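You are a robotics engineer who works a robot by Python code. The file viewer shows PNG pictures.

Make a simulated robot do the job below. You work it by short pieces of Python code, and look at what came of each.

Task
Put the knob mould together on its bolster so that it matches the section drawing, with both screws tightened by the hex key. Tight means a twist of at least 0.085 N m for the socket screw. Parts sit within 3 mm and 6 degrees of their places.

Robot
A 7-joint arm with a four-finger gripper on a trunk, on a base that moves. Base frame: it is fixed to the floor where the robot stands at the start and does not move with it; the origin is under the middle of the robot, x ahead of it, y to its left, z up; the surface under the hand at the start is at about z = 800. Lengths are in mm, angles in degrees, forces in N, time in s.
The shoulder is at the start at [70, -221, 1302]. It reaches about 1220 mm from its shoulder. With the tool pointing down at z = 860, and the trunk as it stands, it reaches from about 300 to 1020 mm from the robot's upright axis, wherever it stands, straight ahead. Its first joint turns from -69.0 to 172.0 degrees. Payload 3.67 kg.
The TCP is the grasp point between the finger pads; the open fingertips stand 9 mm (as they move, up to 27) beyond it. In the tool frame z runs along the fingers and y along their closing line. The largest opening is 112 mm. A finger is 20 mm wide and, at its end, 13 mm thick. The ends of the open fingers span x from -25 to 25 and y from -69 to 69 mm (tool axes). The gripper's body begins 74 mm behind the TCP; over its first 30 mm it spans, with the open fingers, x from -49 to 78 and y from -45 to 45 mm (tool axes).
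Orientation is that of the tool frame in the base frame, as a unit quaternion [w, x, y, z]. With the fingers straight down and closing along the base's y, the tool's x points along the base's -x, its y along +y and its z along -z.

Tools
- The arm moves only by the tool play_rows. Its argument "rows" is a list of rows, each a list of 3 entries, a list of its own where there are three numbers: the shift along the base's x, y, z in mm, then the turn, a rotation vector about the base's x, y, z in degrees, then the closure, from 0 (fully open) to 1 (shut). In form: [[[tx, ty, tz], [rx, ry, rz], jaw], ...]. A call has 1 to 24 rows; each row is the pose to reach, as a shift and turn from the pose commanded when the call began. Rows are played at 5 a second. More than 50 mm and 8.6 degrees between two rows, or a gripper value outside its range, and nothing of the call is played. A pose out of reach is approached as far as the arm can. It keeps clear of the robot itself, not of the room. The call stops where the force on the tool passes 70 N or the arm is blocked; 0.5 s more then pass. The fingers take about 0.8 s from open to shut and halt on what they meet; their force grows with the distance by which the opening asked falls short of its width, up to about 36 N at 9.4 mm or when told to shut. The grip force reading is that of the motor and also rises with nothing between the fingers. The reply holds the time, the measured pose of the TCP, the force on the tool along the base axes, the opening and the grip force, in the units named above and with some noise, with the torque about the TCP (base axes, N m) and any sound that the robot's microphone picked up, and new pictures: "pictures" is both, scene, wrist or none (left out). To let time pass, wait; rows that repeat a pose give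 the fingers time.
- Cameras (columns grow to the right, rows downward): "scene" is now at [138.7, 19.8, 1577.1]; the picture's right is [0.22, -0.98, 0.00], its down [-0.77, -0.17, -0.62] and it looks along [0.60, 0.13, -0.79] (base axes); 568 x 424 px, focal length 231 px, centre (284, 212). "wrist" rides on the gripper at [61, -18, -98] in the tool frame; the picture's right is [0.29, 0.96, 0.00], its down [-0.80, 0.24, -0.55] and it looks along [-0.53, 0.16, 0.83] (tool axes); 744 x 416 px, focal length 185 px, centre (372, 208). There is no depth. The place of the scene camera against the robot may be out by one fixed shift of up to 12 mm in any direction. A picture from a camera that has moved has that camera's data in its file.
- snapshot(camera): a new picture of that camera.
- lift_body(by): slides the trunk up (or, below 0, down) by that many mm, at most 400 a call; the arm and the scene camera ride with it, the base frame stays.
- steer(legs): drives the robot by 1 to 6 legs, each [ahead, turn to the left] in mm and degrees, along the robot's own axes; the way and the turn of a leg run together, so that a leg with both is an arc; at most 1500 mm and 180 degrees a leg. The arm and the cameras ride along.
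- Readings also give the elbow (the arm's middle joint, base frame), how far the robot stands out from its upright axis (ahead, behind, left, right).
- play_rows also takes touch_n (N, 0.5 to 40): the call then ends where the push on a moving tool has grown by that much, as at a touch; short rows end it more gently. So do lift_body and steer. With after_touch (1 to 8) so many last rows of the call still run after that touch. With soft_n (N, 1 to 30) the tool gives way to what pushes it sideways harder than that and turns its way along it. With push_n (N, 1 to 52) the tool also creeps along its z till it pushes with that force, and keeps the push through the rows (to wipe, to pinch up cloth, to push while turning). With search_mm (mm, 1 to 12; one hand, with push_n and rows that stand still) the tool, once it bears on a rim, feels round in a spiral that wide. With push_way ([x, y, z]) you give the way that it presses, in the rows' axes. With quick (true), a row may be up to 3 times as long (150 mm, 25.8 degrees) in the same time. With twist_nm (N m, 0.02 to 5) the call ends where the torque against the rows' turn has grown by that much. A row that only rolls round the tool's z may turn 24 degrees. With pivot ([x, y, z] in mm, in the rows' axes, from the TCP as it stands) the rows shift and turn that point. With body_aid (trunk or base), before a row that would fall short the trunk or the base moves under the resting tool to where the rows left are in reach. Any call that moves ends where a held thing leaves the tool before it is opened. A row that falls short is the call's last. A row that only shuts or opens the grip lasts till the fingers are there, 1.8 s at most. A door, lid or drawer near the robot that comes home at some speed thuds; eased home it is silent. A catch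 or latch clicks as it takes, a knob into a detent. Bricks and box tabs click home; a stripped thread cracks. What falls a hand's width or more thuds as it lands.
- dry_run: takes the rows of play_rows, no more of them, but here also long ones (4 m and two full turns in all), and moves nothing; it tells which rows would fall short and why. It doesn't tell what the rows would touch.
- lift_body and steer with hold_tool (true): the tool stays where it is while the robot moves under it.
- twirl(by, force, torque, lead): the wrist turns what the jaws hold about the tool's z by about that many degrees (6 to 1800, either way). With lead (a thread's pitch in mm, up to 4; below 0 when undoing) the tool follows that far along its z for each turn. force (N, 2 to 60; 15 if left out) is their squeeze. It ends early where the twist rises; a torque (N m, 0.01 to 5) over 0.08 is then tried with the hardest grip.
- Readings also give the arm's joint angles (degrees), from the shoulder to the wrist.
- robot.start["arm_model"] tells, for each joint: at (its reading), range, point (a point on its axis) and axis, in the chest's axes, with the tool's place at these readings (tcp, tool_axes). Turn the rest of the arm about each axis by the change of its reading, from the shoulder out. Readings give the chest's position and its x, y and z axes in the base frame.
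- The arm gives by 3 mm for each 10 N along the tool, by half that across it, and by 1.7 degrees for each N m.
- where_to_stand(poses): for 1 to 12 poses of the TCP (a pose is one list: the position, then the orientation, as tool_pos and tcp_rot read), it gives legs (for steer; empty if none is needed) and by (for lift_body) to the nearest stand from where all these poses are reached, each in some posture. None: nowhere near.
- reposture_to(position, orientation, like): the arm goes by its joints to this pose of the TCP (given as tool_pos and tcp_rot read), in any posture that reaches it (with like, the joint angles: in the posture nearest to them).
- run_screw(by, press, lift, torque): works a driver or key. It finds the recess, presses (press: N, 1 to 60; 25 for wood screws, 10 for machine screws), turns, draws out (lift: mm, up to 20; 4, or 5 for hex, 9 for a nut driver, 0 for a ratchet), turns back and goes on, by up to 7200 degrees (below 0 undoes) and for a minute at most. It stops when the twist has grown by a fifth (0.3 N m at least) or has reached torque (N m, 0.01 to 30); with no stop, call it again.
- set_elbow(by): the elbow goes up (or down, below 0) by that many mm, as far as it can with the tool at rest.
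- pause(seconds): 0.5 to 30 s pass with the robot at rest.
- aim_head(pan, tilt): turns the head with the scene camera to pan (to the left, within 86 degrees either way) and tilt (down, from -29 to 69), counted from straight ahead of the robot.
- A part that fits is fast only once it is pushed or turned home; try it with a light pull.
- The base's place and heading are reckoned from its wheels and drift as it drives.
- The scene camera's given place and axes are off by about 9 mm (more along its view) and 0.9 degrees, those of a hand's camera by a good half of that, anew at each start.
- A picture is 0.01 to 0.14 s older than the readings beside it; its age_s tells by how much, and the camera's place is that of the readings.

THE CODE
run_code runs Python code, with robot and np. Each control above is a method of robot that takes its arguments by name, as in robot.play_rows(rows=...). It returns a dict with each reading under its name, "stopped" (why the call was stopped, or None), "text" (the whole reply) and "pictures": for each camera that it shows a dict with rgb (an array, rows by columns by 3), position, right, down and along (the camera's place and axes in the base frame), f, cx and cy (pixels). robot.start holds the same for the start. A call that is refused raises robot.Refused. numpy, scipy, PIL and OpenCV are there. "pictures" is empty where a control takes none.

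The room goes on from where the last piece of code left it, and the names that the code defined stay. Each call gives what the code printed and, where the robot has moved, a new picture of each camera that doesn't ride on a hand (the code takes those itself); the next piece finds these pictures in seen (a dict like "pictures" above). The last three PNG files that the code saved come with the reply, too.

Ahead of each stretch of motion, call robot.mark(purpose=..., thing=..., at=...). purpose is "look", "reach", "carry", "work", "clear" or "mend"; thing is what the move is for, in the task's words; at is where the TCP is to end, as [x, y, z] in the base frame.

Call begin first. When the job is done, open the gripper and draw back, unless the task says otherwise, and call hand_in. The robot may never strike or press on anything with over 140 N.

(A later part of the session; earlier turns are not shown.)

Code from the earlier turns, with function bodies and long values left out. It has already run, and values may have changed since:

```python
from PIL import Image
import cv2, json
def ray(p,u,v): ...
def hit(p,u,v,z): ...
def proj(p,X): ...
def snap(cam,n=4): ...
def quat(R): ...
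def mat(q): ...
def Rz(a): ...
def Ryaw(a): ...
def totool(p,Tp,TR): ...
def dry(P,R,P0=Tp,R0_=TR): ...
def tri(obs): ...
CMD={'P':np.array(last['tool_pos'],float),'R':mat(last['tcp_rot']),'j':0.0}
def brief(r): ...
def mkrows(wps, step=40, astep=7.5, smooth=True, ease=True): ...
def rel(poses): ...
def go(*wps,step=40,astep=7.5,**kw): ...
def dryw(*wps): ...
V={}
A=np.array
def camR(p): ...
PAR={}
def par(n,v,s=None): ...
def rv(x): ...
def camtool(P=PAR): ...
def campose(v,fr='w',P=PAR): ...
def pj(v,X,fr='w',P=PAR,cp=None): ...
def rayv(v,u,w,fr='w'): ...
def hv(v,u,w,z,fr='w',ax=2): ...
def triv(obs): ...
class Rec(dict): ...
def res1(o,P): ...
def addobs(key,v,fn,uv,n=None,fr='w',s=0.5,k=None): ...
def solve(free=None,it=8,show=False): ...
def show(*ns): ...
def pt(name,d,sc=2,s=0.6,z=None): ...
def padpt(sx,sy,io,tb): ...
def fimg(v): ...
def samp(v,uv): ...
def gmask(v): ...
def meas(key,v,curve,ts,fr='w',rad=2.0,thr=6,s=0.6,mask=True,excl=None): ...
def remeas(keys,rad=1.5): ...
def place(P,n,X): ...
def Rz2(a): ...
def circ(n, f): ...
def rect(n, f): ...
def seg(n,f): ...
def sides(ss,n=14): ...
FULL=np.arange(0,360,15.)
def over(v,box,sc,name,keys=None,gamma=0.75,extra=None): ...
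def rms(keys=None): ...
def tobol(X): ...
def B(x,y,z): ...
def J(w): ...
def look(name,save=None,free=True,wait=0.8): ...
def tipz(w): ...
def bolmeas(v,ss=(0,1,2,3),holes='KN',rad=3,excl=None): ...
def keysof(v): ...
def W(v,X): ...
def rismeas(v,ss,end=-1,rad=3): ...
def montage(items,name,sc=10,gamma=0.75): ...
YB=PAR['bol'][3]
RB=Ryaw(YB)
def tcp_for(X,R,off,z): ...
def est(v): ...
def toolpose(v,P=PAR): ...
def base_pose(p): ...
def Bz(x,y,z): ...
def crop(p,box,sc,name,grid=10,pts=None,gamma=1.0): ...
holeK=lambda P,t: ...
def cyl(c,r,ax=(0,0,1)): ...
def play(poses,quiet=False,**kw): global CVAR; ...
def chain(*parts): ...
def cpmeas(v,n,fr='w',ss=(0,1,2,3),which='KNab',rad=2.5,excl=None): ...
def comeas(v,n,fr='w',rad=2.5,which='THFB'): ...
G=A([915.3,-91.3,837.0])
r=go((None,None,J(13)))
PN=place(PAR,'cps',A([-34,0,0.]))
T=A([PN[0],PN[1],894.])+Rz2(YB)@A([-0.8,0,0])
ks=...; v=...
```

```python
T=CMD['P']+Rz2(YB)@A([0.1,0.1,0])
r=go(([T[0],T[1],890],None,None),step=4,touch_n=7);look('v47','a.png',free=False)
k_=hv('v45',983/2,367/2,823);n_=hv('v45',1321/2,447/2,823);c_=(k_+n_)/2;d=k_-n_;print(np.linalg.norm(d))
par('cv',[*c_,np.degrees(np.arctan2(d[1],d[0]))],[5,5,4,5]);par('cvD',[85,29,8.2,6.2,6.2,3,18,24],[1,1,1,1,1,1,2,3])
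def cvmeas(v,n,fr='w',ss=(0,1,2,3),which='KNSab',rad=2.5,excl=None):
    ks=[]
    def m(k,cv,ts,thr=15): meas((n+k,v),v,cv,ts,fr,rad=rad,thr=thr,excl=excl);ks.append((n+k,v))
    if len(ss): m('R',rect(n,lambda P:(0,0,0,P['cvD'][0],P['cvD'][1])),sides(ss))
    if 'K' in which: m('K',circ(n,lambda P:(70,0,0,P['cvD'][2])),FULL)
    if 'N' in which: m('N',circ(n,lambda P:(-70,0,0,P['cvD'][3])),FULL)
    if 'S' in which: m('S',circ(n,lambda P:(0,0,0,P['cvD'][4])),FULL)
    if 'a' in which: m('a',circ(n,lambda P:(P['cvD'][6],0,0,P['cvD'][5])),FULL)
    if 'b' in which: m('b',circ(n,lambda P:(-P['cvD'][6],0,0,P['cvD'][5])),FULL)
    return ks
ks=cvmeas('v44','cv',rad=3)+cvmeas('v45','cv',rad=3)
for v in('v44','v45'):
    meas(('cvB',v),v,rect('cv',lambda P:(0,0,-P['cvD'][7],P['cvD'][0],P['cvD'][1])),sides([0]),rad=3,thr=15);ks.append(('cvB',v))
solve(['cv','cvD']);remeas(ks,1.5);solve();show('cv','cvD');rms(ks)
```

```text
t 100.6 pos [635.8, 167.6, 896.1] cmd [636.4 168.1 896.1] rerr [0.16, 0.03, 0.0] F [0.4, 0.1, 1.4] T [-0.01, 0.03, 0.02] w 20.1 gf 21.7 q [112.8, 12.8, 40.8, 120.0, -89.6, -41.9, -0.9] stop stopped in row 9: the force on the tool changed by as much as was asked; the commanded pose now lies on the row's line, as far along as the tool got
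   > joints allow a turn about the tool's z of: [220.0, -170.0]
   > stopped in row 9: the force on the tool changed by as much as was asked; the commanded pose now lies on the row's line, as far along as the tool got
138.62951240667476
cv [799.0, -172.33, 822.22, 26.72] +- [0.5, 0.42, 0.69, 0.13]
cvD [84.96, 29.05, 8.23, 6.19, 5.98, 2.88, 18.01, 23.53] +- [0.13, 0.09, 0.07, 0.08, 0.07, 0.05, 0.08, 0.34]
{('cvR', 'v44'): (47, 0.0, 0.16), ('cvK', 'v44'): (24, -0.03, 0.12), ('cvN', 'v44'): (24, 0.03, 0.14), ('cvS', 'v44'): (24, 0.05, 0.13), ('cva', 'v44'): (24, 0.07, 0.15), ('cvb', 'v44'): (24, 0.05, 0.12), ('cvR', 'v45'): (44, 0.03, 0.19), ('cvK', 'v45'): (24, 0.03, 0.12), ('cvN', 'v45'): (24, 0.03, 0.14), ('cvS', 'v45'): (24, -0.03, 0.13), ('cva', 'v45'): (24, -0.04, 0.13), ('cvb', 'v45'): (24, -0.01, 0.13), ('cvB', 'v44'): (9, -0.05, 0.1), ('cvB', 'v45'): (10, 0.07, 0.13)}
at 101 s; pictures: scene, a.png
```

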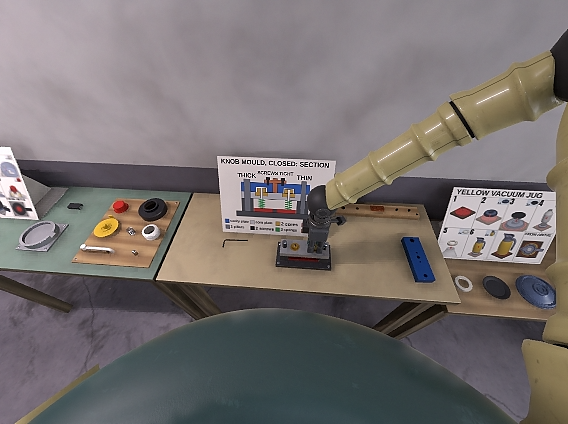

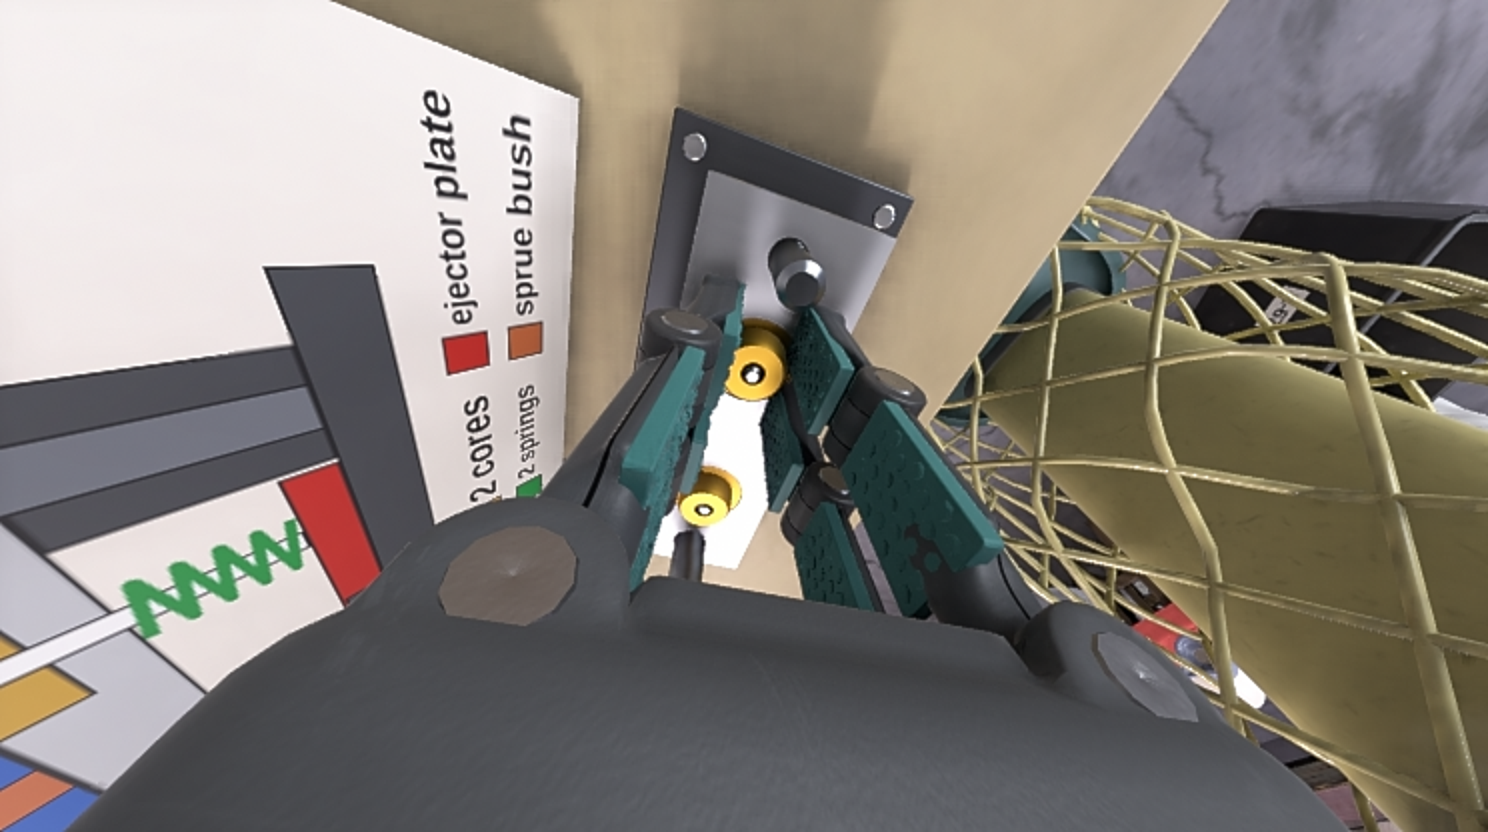

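```python
robot.mark(purpose='clear',thing='core',at=(CMD['P']+[0,0,45]).tolist())
go((None,None,J(36)),quiet=True);look('v48')
G=A([*PAR['cv'][:2],829.]);ya=PAR['cv'][3]
robot.mark(purpose='reach',thing='cavity plate',at=G.tolist())
go((CMD['P']+[0,0,36],None,None),(Bz(-55,-1,945),None,J(42)),(Bz(-140,-4,940),Ryaw(90),J(60)),(G+[-8,18,70],Ryaw(ya+3),J(76)),(G+[0,0,45],Ryaw(ya),None),astep=8.4);look('v49','a.png')
v='v49';ks=cvmeas(v,'cv',rad=3);solve(['@'+v]);remeas(ks,1.5);solve();est(v);show('cv','cvD');rms(ks)
montage([('v48',(330,110,430,290))],'b.png',sc=6)
```

```text
t 104.5 pos [799.0, -172.3, 871.9] cmd [ 799.  -172.3  873. ] rerr [0.16, -0.2, 0.21] F [-0.1, 0.0, 0.4] T [-0.02, -0.01, 0.01] w 75.4 gf 0.1 q [121.4, 45.6, 18.8, 114.9, -86.4, -38.7, 42.0] stop None
   > joints allow a turn about the tool's z of: [260.0, -210.0]
v49 tp [-0.   0.  -1.1] [0.16, -0.2, 0.21] cam [ 0.4 -0.9  0.1] [0.14, -0.07, 0.15] fit [-0.4 -0.6 -0.5] [0.11, -0.11, 0.08]
cv [799.56, -172.29, 822.81, 26.72] +- [0.38, 0.34, 0.57, 0.11]
cvD [84.89, 28.95, 8.21, 6.26, 6.01, 2.9, 18.01, 23.37] +- [0.09, 0.06, 0.06, 0.05, 0.06, 0.04, 0.07, 0.31]
{('cvR', 'v49'): (56, 0.06, 0.14), ('cvK', 'v49'): (24, -0.01, 0.15), ('cvN', 'v49'): (24, -0.13, 0.2), ('cvS', 'v49'): (24, -0.07, 0.17), ('cva', 'v49'): (24, 0.01, 0.13), ('cvb', 'v49'): (24, -0.11, 0.2)}
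at 104 s; pictures: scene, a.png, b.png
```

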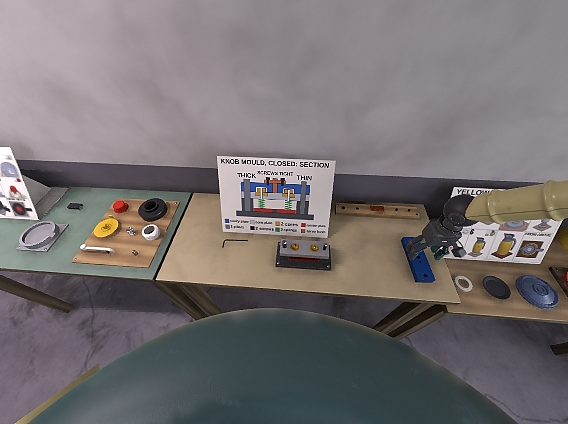

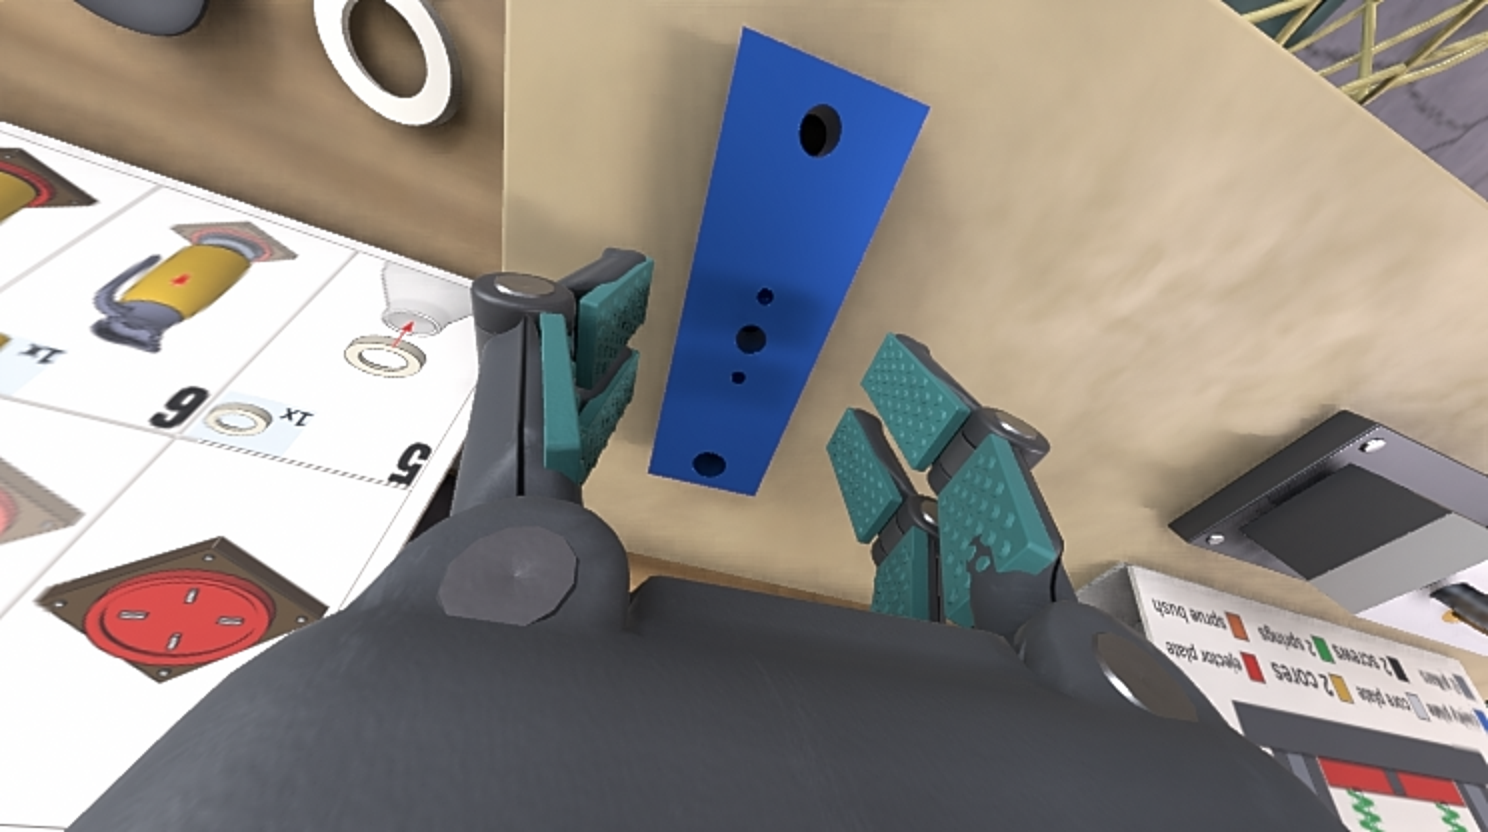

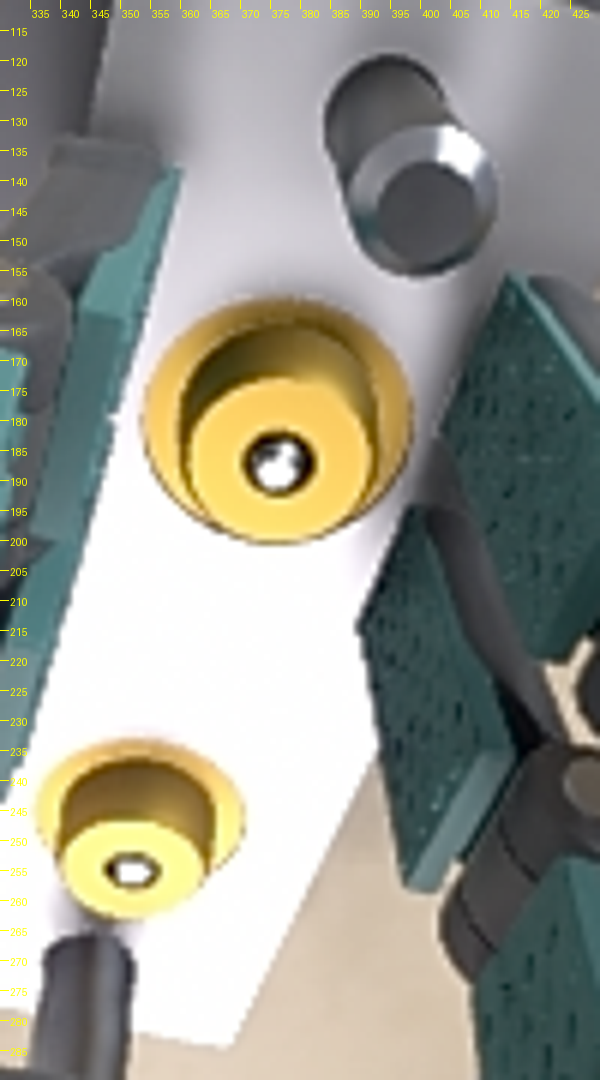

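```python
G=A([799.9,-171.9,829.5])
go((G,None,None),step=25,quiet=True); r=go((None,None,J(47)));look('v50')
robot.mark(purpose='carry',thing='cavity plate',at=Bz(0,0,897).tolist())
if 55<r['grip_width']<61:
    go((G+[0,0,30],None,None),(Bz(-330,-10,915),Ryaw(ya+25),None),(Bz(-190,0,950),Ryaw(ya+62),None),(Bz(-8,0,948),RB,None),(Bz(0,-0.3,938),None,None),astep=8.4);look('v51','a.png')
    v='v51'
    par('cvT',[0,0,6.5,180,0,0],[5,5,5,3,2,2])
    ks=cvmeas(v,'cvT','t',rad=3);solve(['cvT']);remeas(ks,1.5);solve(['cvT']);show('cvT');rms(ks)
    meas(('bolR',v),v,rect('bol',lambda P:(0,0,P['bolD'][2],P['bolD'][0],P['bolD'][1])),np.r_[np.linspace(2.88,2.98,5),np.linspace(3.03,3.5,14)],rad=2.5,thr=15)
    solve(['@'+v]);est(v)
    for x in(70,0,-70): print(np.round(tobol(W(v,place(PAR,'cvT',A([x,0,24.])))),2).tolist())
    ks=cpmeas('v48','cps',which='',ss=(1,2,3),rad=2.5)+bolmeas('v48',(2,3),'');solve(['@v48']);remeas(ks,1.3);solve(['@v48'])
    pn=hv('v48',400.5,144.4,899);print('thin top',tobol(pn))
    pts=list(pj(v,cyl(pn,4)))+list(pj(v,cyl(pn-[0,0,2],6)))
    montage([(v,(400,25,450,85),pts),(v,(400,25,450,85))],'b.png',sc=12,gamma=0.55)
```

```text
t 106.5 pos [800.5, -172.4, 830.1] cmd [ 799.9 -171.9  830.1] rerr [0.14, -0.09, -0.12] F [-1.7, -0.1, -0.5] T [0.03, -0.31, -0.01] w 58.0 gf 35.7 q [116.5, 43.9, 19.0, 112.4, -88.8, -35.6, 44.3] stop None
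   > mean force: [-0.17, 0.24, 0.05]
   > joints allow a turn about the tool's z of: [260.0, -210.0]
t 110.1 pos [622.9, 198.1, 938.2] cmd [622.7 200.  938. ] rerr [0.03, 0.25, 0.06] F [-0.1, -0.3, -6.3] T [0.01, 0.01, -0.02] w 58.0 gf 35.5 q [115.9, 11.0, 44.6, 120.3, -83.7, -43.9, -1.8] stop None
   > joints allow a turn about the tool's z of: [210.0, -170.0]
cvT [0.65, 0.06, 7.12, 179.98, 0.16, 0.27] +- [0.05, 0.05, 0.08, 0.06, 0.42, 0.09]
{('cvTR', 'v51'): (31, 0.02, 0.15), ('cvTK', 'v51'): (24, -0.11, 0.14), ('cvTN', 'v51'): (24, 0.41, 0.6), ('cvTS', 'v51'): (24, 0.15, 0.21), ('cvTa', 'v51'): (24, -0.02, 0.11), ('cvTb', 'v51'): (24, 0.22, 0.25)}
v51 tp [ 0.2 -1.9  0.2] [0.03, 0.25, 0.06] cam [ 0.5 -1.5 -0.2] [0.08, 0.17, 0.07] fit [ 0.  -0.4 -0.1] [0.08, 0.13, 0.06]
[68.8, 0.07, 107.6]
[-1.2, -0.08, 107.78]
[-71.2, -0.23, 107.97]
thin top [-70.2  -0.5  99.9]
at 110 s; pictures: scene, a.png, b.png
```

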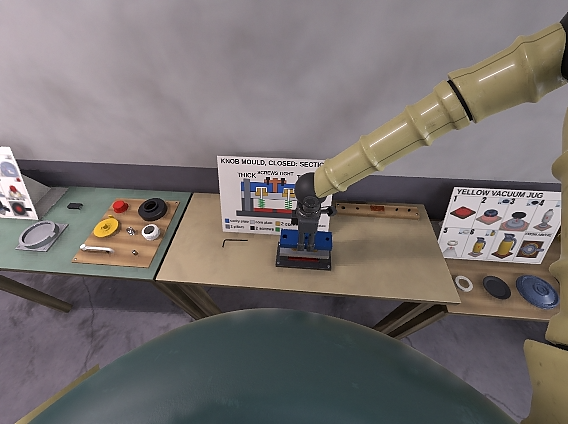

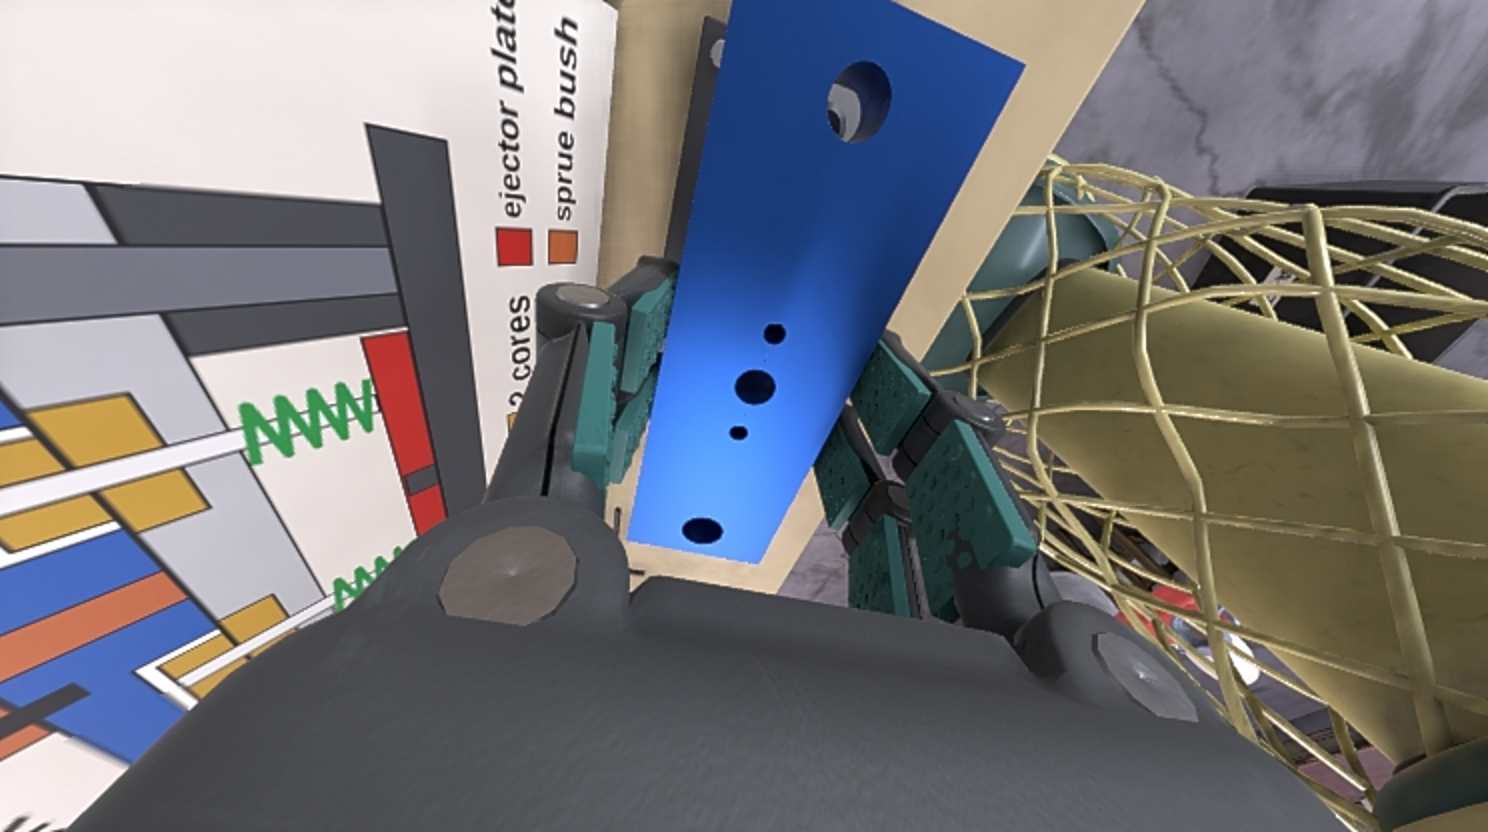

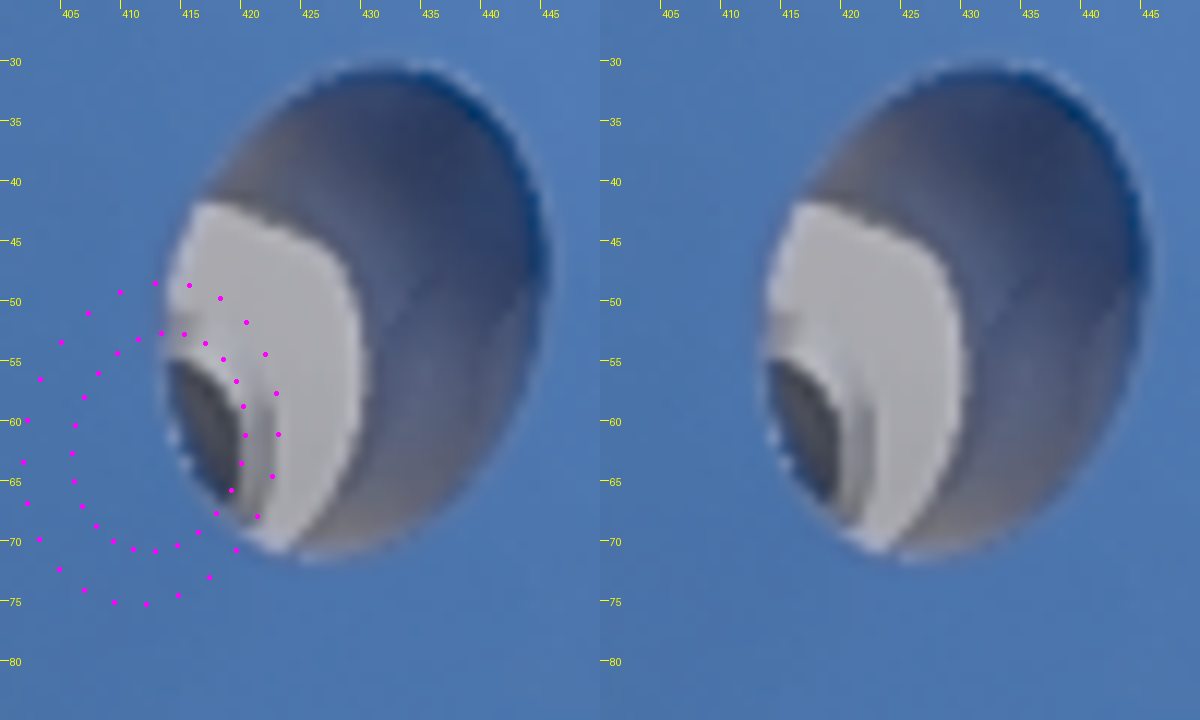

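```python
T=CMD['P']+Rz2(YB)@A([1.5,-0.2,0])
r=go(([T[0],T[1],934],None,None),([T[0],T[1],891],None,None),step=5,touch_n=16);look('v52','a.png',free=False)
```

```text
t 113.0 pos [622.3, 200.0, 897.3] cmd [622.2 201.5 897.3] rerr [0.03, 0.25, 0.06] F [-0.4, -0.6, -4.9] T [0.04, 0.02, 0.03] w 58.0 gf 35.9 q [112.4, 9.4, 42.7, 118.6, -87.8, -42.2, 0.7] stop stopped in row 11: the force on the tool changed by as much as was asked; the commanded pose now lies on the row's line, as far along as the tool got
   > joints allow a turn about the tool's z of: [210.0, -170.0]
   > stopped in row 11: the force on the tool changed by as much as was asked; the commanded pose now lies on the row's line, as far along as the tool got
at 113 s; pictures: scene, a.png
```

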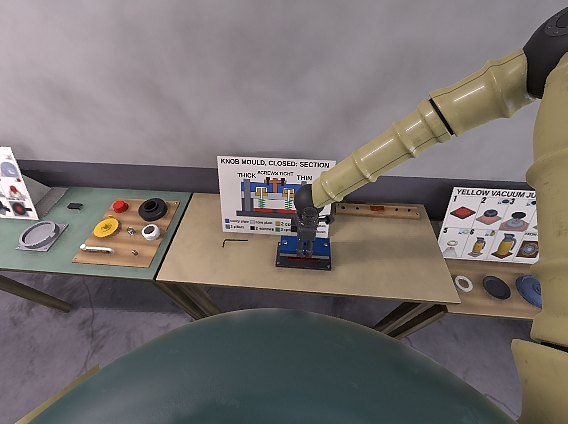

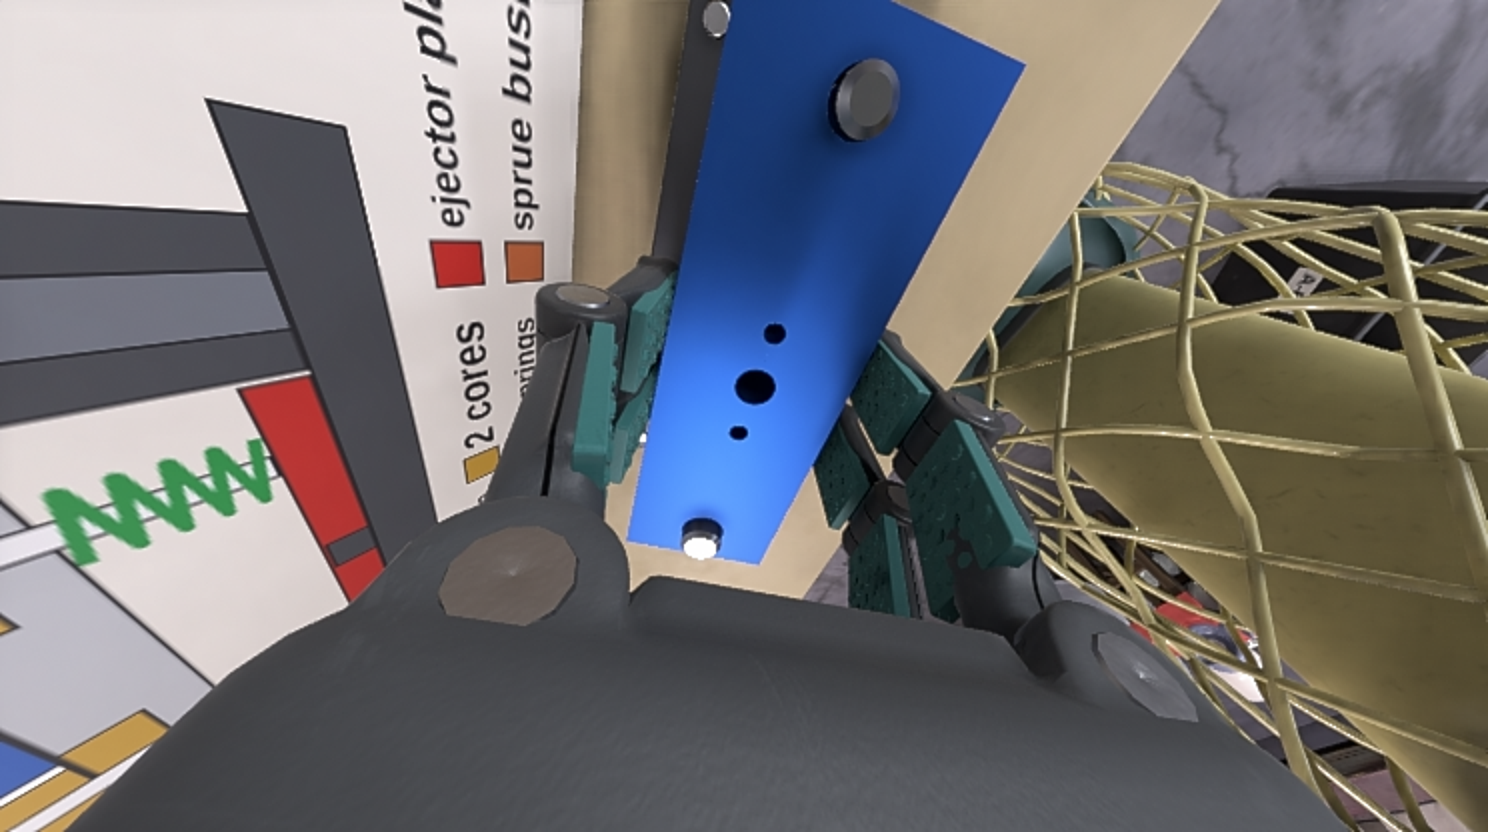

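```python
d=PAR['pSpL']-PAR['pSpR']
par('sb',[*PAR['pSp'][:2],833,np.degrees(np.arctan2(d[1],d[0]))],[5,5,4,5]);par('sbD',[28,10,3.5,7,6,4],[2,2,1,2,1,2])
def sbmeas(v,n,fr='w',ss=(0,1,2,3),which='ab',rad=2.5,mask=True):
    ks=[]
    def m(k,cv,ts,thr=12): meas((n+k,v),v,cv,ts,fr,rad=rad,thr=thr,mask=mask);ks.append((n+k,v))
    if len(ss): m('R',rect(n,lambda P:(0,0,0,P['sbD'][0],P['sbD'][1])),sides(ss,10))
    if 'a' in which: m('a',circ(n,lambda P:(18,0,0,P['sbD'][2])),FULL)
    if 'b' in which: m('b',circ(n,lambda P:(-18,0,0,P['sbD'][2])),FULL)
    return ks
ks=sbmeas('v28','sb',rad=3)+sbmeas('v4','sb',rad=3)+sbmeas('v3','sb',rad=3)
solve(['sb','sbD']);remeas(ks,1.5);solve(['sb','sbD']);show('sb','sbD')
robot.mark(purpose='clear',thing='cavity plate',at=(CMD['P']+[0,0,40]).tolist())
go((None,None,J(70)),quiet=True);look('v53')
G=A([*PAR['sb'][:2],853.]);ya=PAR['sb'][3]
robot.mark(purpose='reach',thing='sprue bush',at=G.tolist())
go((CMD['P']+[0,0,26],None,None),(Bz(-18,-3,938),None,J(66)),(Bz(-135,-65,938),None,J(48)),(G+[-18,8,55],Ryaw(ya),J(38)),(G+[0,0,32],None,None));look('v54','a.png')
v='v54';k2=sbmeas(v,'sb',rad=3);solve(['@'+v]);remeas(k2,1.5)
for u in('v3','v4','v6'): meas(('sbB',u),u,rect('sb',lambda P:(0,0,-P['sbD'][3],P['sbD'][0],P['sbD'][1])),sides([1]),rad=2.5,thr=10)
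solve();est(v);show('sb','sbD');rms(k2)
over(v,(345,120,410,220),9,'b.png')
```

```text
sb [951.13, 14.09, 834.41, 112.91] +- [0.1, 0.06, 0.1, 0.24]
sbD [27.01, 11.27, 3.28, 7.0, 6.0, 4.0] +- [0.07, 0.11, 0.06, 2.0, 1.0, 2.0]
t 117.1 pos [951.4, 12.7, 885.5] cmd [951.1  14.  885.2] rerr [0.03, 0.25, -0.07] F [-0.7, -0.3, 0.0] T [-0.01, 0.0, 0.0] w 38.0 gf 0.0 q [106.1, 30.3, 40.2, 88.2, -70.3, -50.7, -53.1] stop None
   > joints allow a turn about the tool's z of: [300.0, -120.0]
v54 tp [ 0.3 -1.3  0.3] [0.03, 0.25, -0.07] cam [ 0.7 -0.5  0.7] [-0.06, 0.07, -0.1] fit [ 0.6 -1.1  0.1] [-0.01, 0.07, -0.02]
sb [951.15, 14.26, 834.41, 113.01] +- [0.3, 0.3, 0.51, 0.2]
sbD [26.98, 11.48, 3.34, 7.91, 6.0, 4.0] +- [0.07, 0.08, 0.04, 0.24, 1.0, 2.0]
{('sbR', 'v54'): (40, -0.0, 0.34), ('sba', 'v54'): (24, -0.11, 0.17), ('sbb', 'v54'): (24, -0.14, 0.24)}
at 117 s; pictures: scene, a.png, b.png
```

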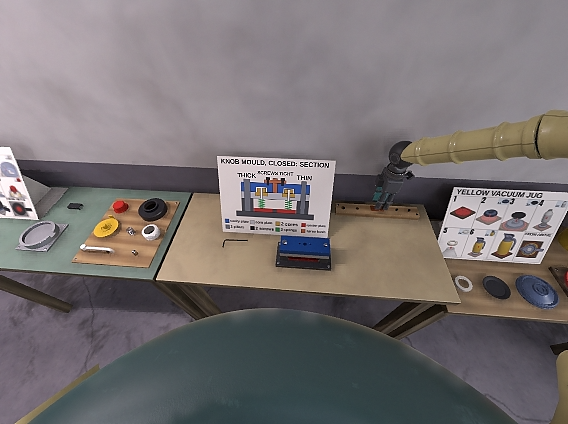

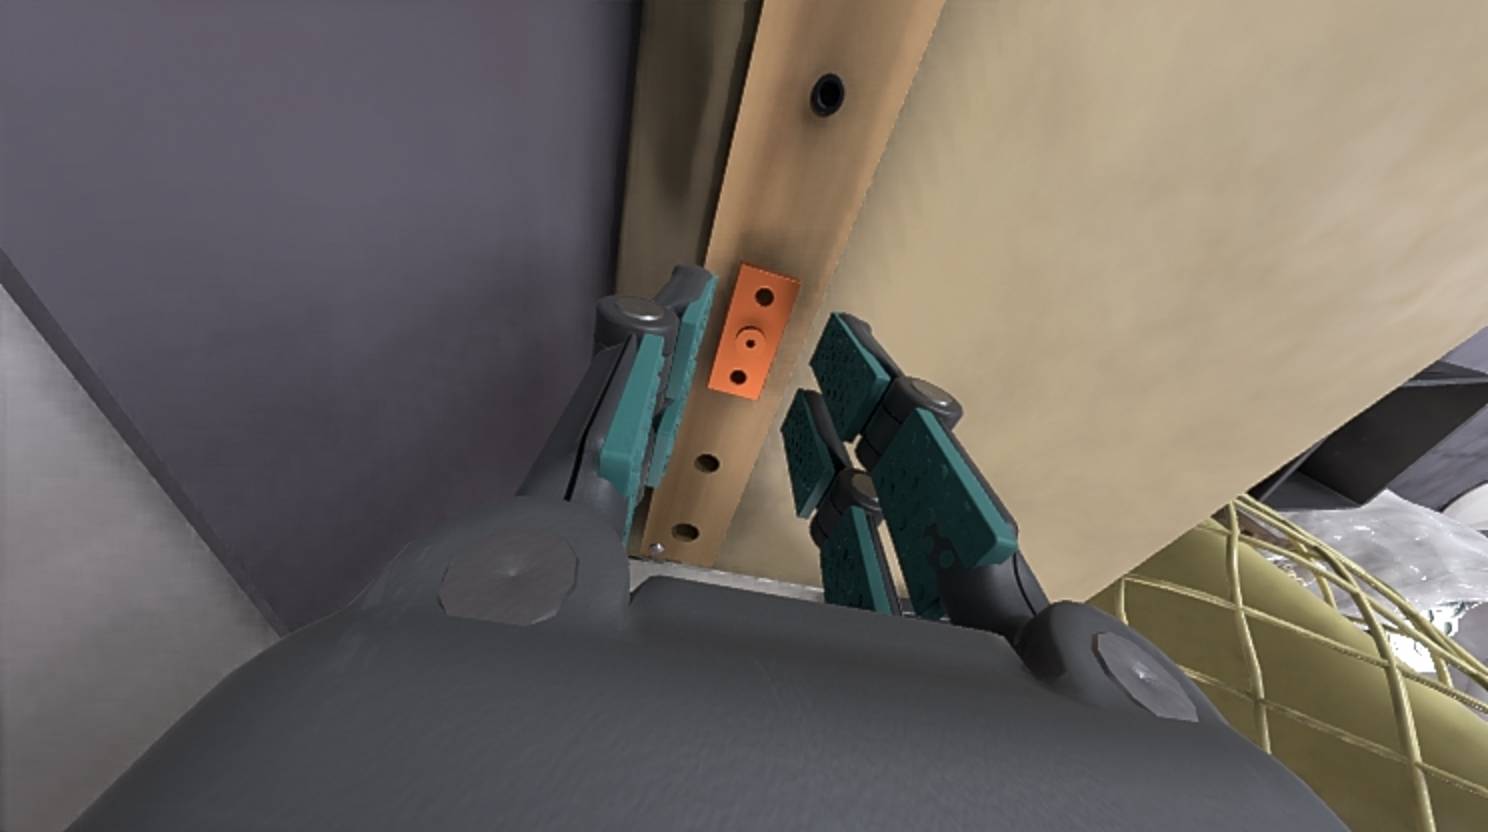

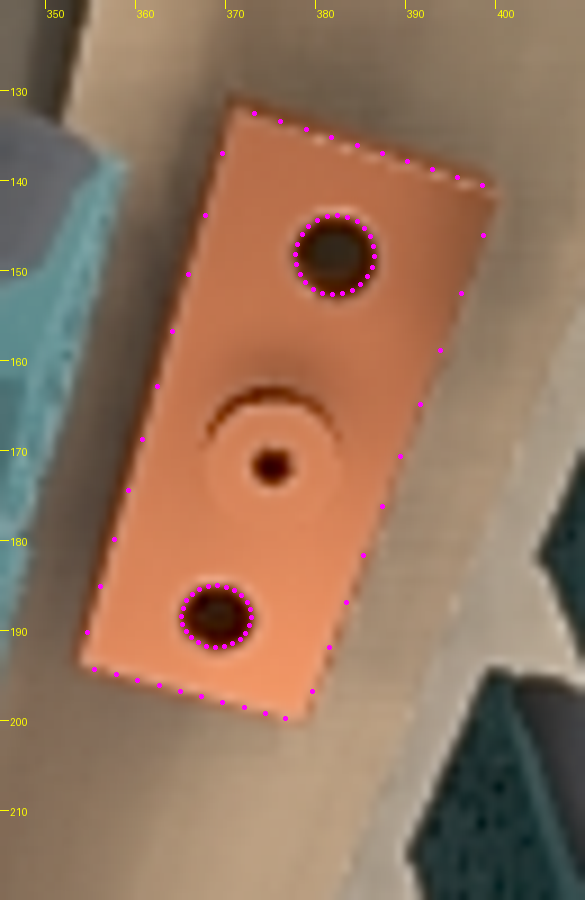

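```python
v='v53';par('cvs',[*B(0,0,0)[:2],890.6,YB],[1,1,2,1]);ks=cvmeas(v,'cvs',which='Sab',rad=3)+bolmeas(v,(3,),'');solve(['cvs','@'+v]);remeas(ks,1.5);solve(['cvs','@'+v]);show('cvs');est(v)
G=A([950.7,15.0,854.2])
go((G,Ryaw(PAR['sb'][3]),None),step=20,quiet=True); r=go((None,None,J(15)));look('v55')
T=A([*PAR['cvs'][:2],918.5])
robot.mark(purpose='carry',thing='sprue bush',at=T.tolist())
if 20<r['grip_width']<27:
    play(chain(([(G+[0,0,32],None,None)],dict(step=16,ease=False)),([(G+[-10,4,46],None,None),(Bz(-135,-65,950),RB,None),(Bz(-50,-15,962),None,None),(Bz(-5,-1,958),None,None),(T+[0,0,30],None,None)],{})));look('v56','a.png')
    v='v56';par('sbT',[0,0,19.8,180],[3,3,.7,2])
    ks=sbmeas(v,'sbT','t',mask=False,ss=(0,2));k2=cvmeas(v,'cvs',which='',ss=(1,2,3))+bolmeas(v,(2,3),'')
    solve(['sbT','@'+v]);remeas(ks+k2,1.3);solve(['sbT','@'+v]);show('sbT');est(v);rms(ks+k2)
    print((W(v,place(PAR,'sbT',A([0,0,32.])))-PAR['cvs'][:3])@Rz2(YB))
```

```text
cvs [622.73, 199.98, 890.05, 113.14] +- [0.32, 0.49, 0.57, 0.16]
v53 tp [-1.1 -1.4  1.1] [0.03, 0.25, 0.06] cam [-1.  -2.1  0.8] [-0.03, 0.14, -0.1] fit [-0.5 -0.7  0.5] [0.06, 0.12, -0.01]
t 118.4 pos [950.2, 14.3, 854.3] cmd [950.8  14.9 854.1] rerr [0.13, 0.19, -0.17] F [0.0, -0.2, 0.3] T [-0.01, 0.0, 0.01] w 24.3 gf 31.9 q [103.5, 29.6, 40.2, 86.9, -71.6, -49.0, -52.5] stop None
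   > mean force: [0.16, 0.09, 0.17]
   > joints allow a turn about the tool's z of: [300.0, -120.0]
t 121.9 pos [623.1, 199.4, 948.4] cmd [622.7 199.9 948.5] rerr [0.13, 0.19, -0.25] F [-0.2, 0.5, -0.3] T [0.01, 0.01, -0.01] w 24.3 gf 31.9 q [117.1, 10.7, 44.5, 120.5, -82.1, -43.8, -2.3] stop None
   > joints allow a turn about the tool's z of: [220.0, -170.0]
sbT [0.31, 0.0, 19.59, 179.99] +- [0.14, 0.12, 0.33, 0.31]
v56 tp [ 0.4 -0.5 -0.1] [0.13, 0.19, -0.25] cam [ 1.4 -0.6  1.3] [-0.16, 0.01, -0.47] fit [0.2 0.1 0.1] [0.05, 0.08, -0.19]
{('sbTR', 'v56'): (20, -0.07, 0.33), ('sbTa', 'v56'): (19, 0.25, 0.28), ('sbTb', 'v56'): (24, 0.35, 0.38), ('cvsR', 'v56'): (24, -0.04, 0.14), ('bolR', 'v56'): (16, -0.09, 0.4)}
[-0.3 -0.2  6.9]
at 122 s; pictures: scene, a.png
```

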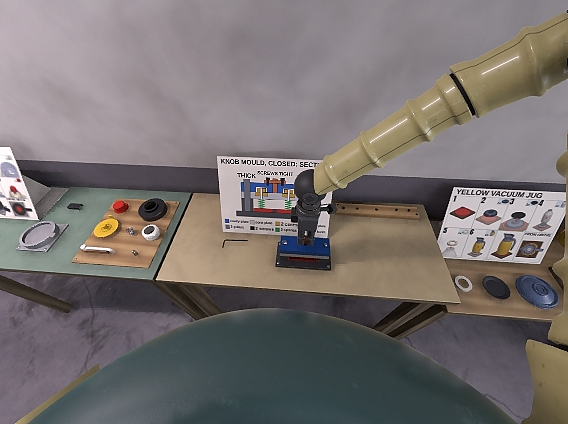

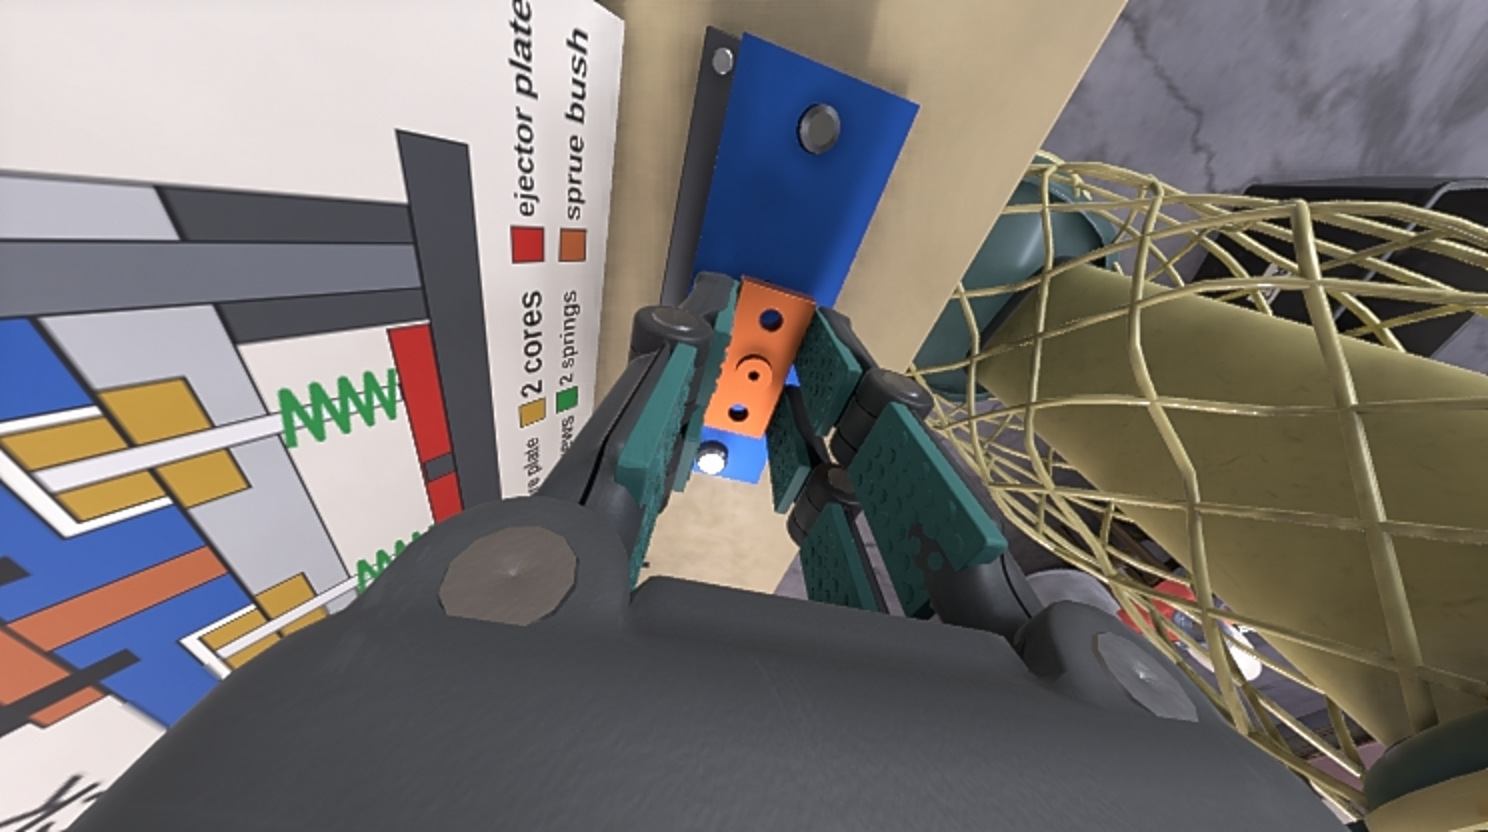

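```python
T=CMD['P']+Rz2(YB)@A([0.3,0.2,0])
r=go(([T[0],T[1],944],Ryaw(YB+0.1),None),([T[0],T[1],912],None,None),step=4,touch_n=8);look('v57','a.png',free=False)
montage([('v45',(220,30,265,80)),('v45',(232,148,268,180)),('v54',(398,30,430,66)),('v5',(72,30,114,64))],'b.png',sc=11,gamma=0.45)
# rectify the drawing from the wrist and scene pictures
def rectify(v,name=None,x0=-91,x1=330,s0=0,s1=300,sc=3):
    xs,ss=np.meshgrid(np.linspace(x1,x0,int((x1-x0)*sc)),np.linspace(s1,s0,int((s1-s0)*sc)))
    X=place(PAR,'bol',np.stack([xs,-88.7-0.49*ss,0.872*ss],-1))
    uv=pj(v,X);c,R=campose(v);bad=((X-c)@R)[...,2]<5
    im=cv2.remap(V[v]['rgb'],(uv[...,0]-.5).astype(np.float32),(uv[...,1]-.5).astype(np.float32),cv2.INTER_CUBIC);im[bad]=0
    return im
Image.fromarray(rectify('v56')).save('c.png')
```

```text
t 124.5 pos [622.7, 199.9, 919.3] cmd [622.4 200.1 919.3] rerr [0.0, 0.0, 0.22] F [-1.0, 0.0, -1.0] T [0.03, 0.03, 0.02] w 24.3 gf 31.6 q [115.0, 9.5, 42.9, 119.5, -84.8, -42.2, -1.0] stop stopped in row 11: the force on the tool changed by as much as was asked; the commanded pose now lies on the row's line, as far along as the tool got
   > joints allow a turn about the tool's z of: [210.0, -170.0]
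   > stopped in row 11: the force on the tool changed by as much as was asked; the commanded pose now lies on the row's line, as far along as the tool got
at 124 s; pictures: scene, a.png, b.png, c.png
```

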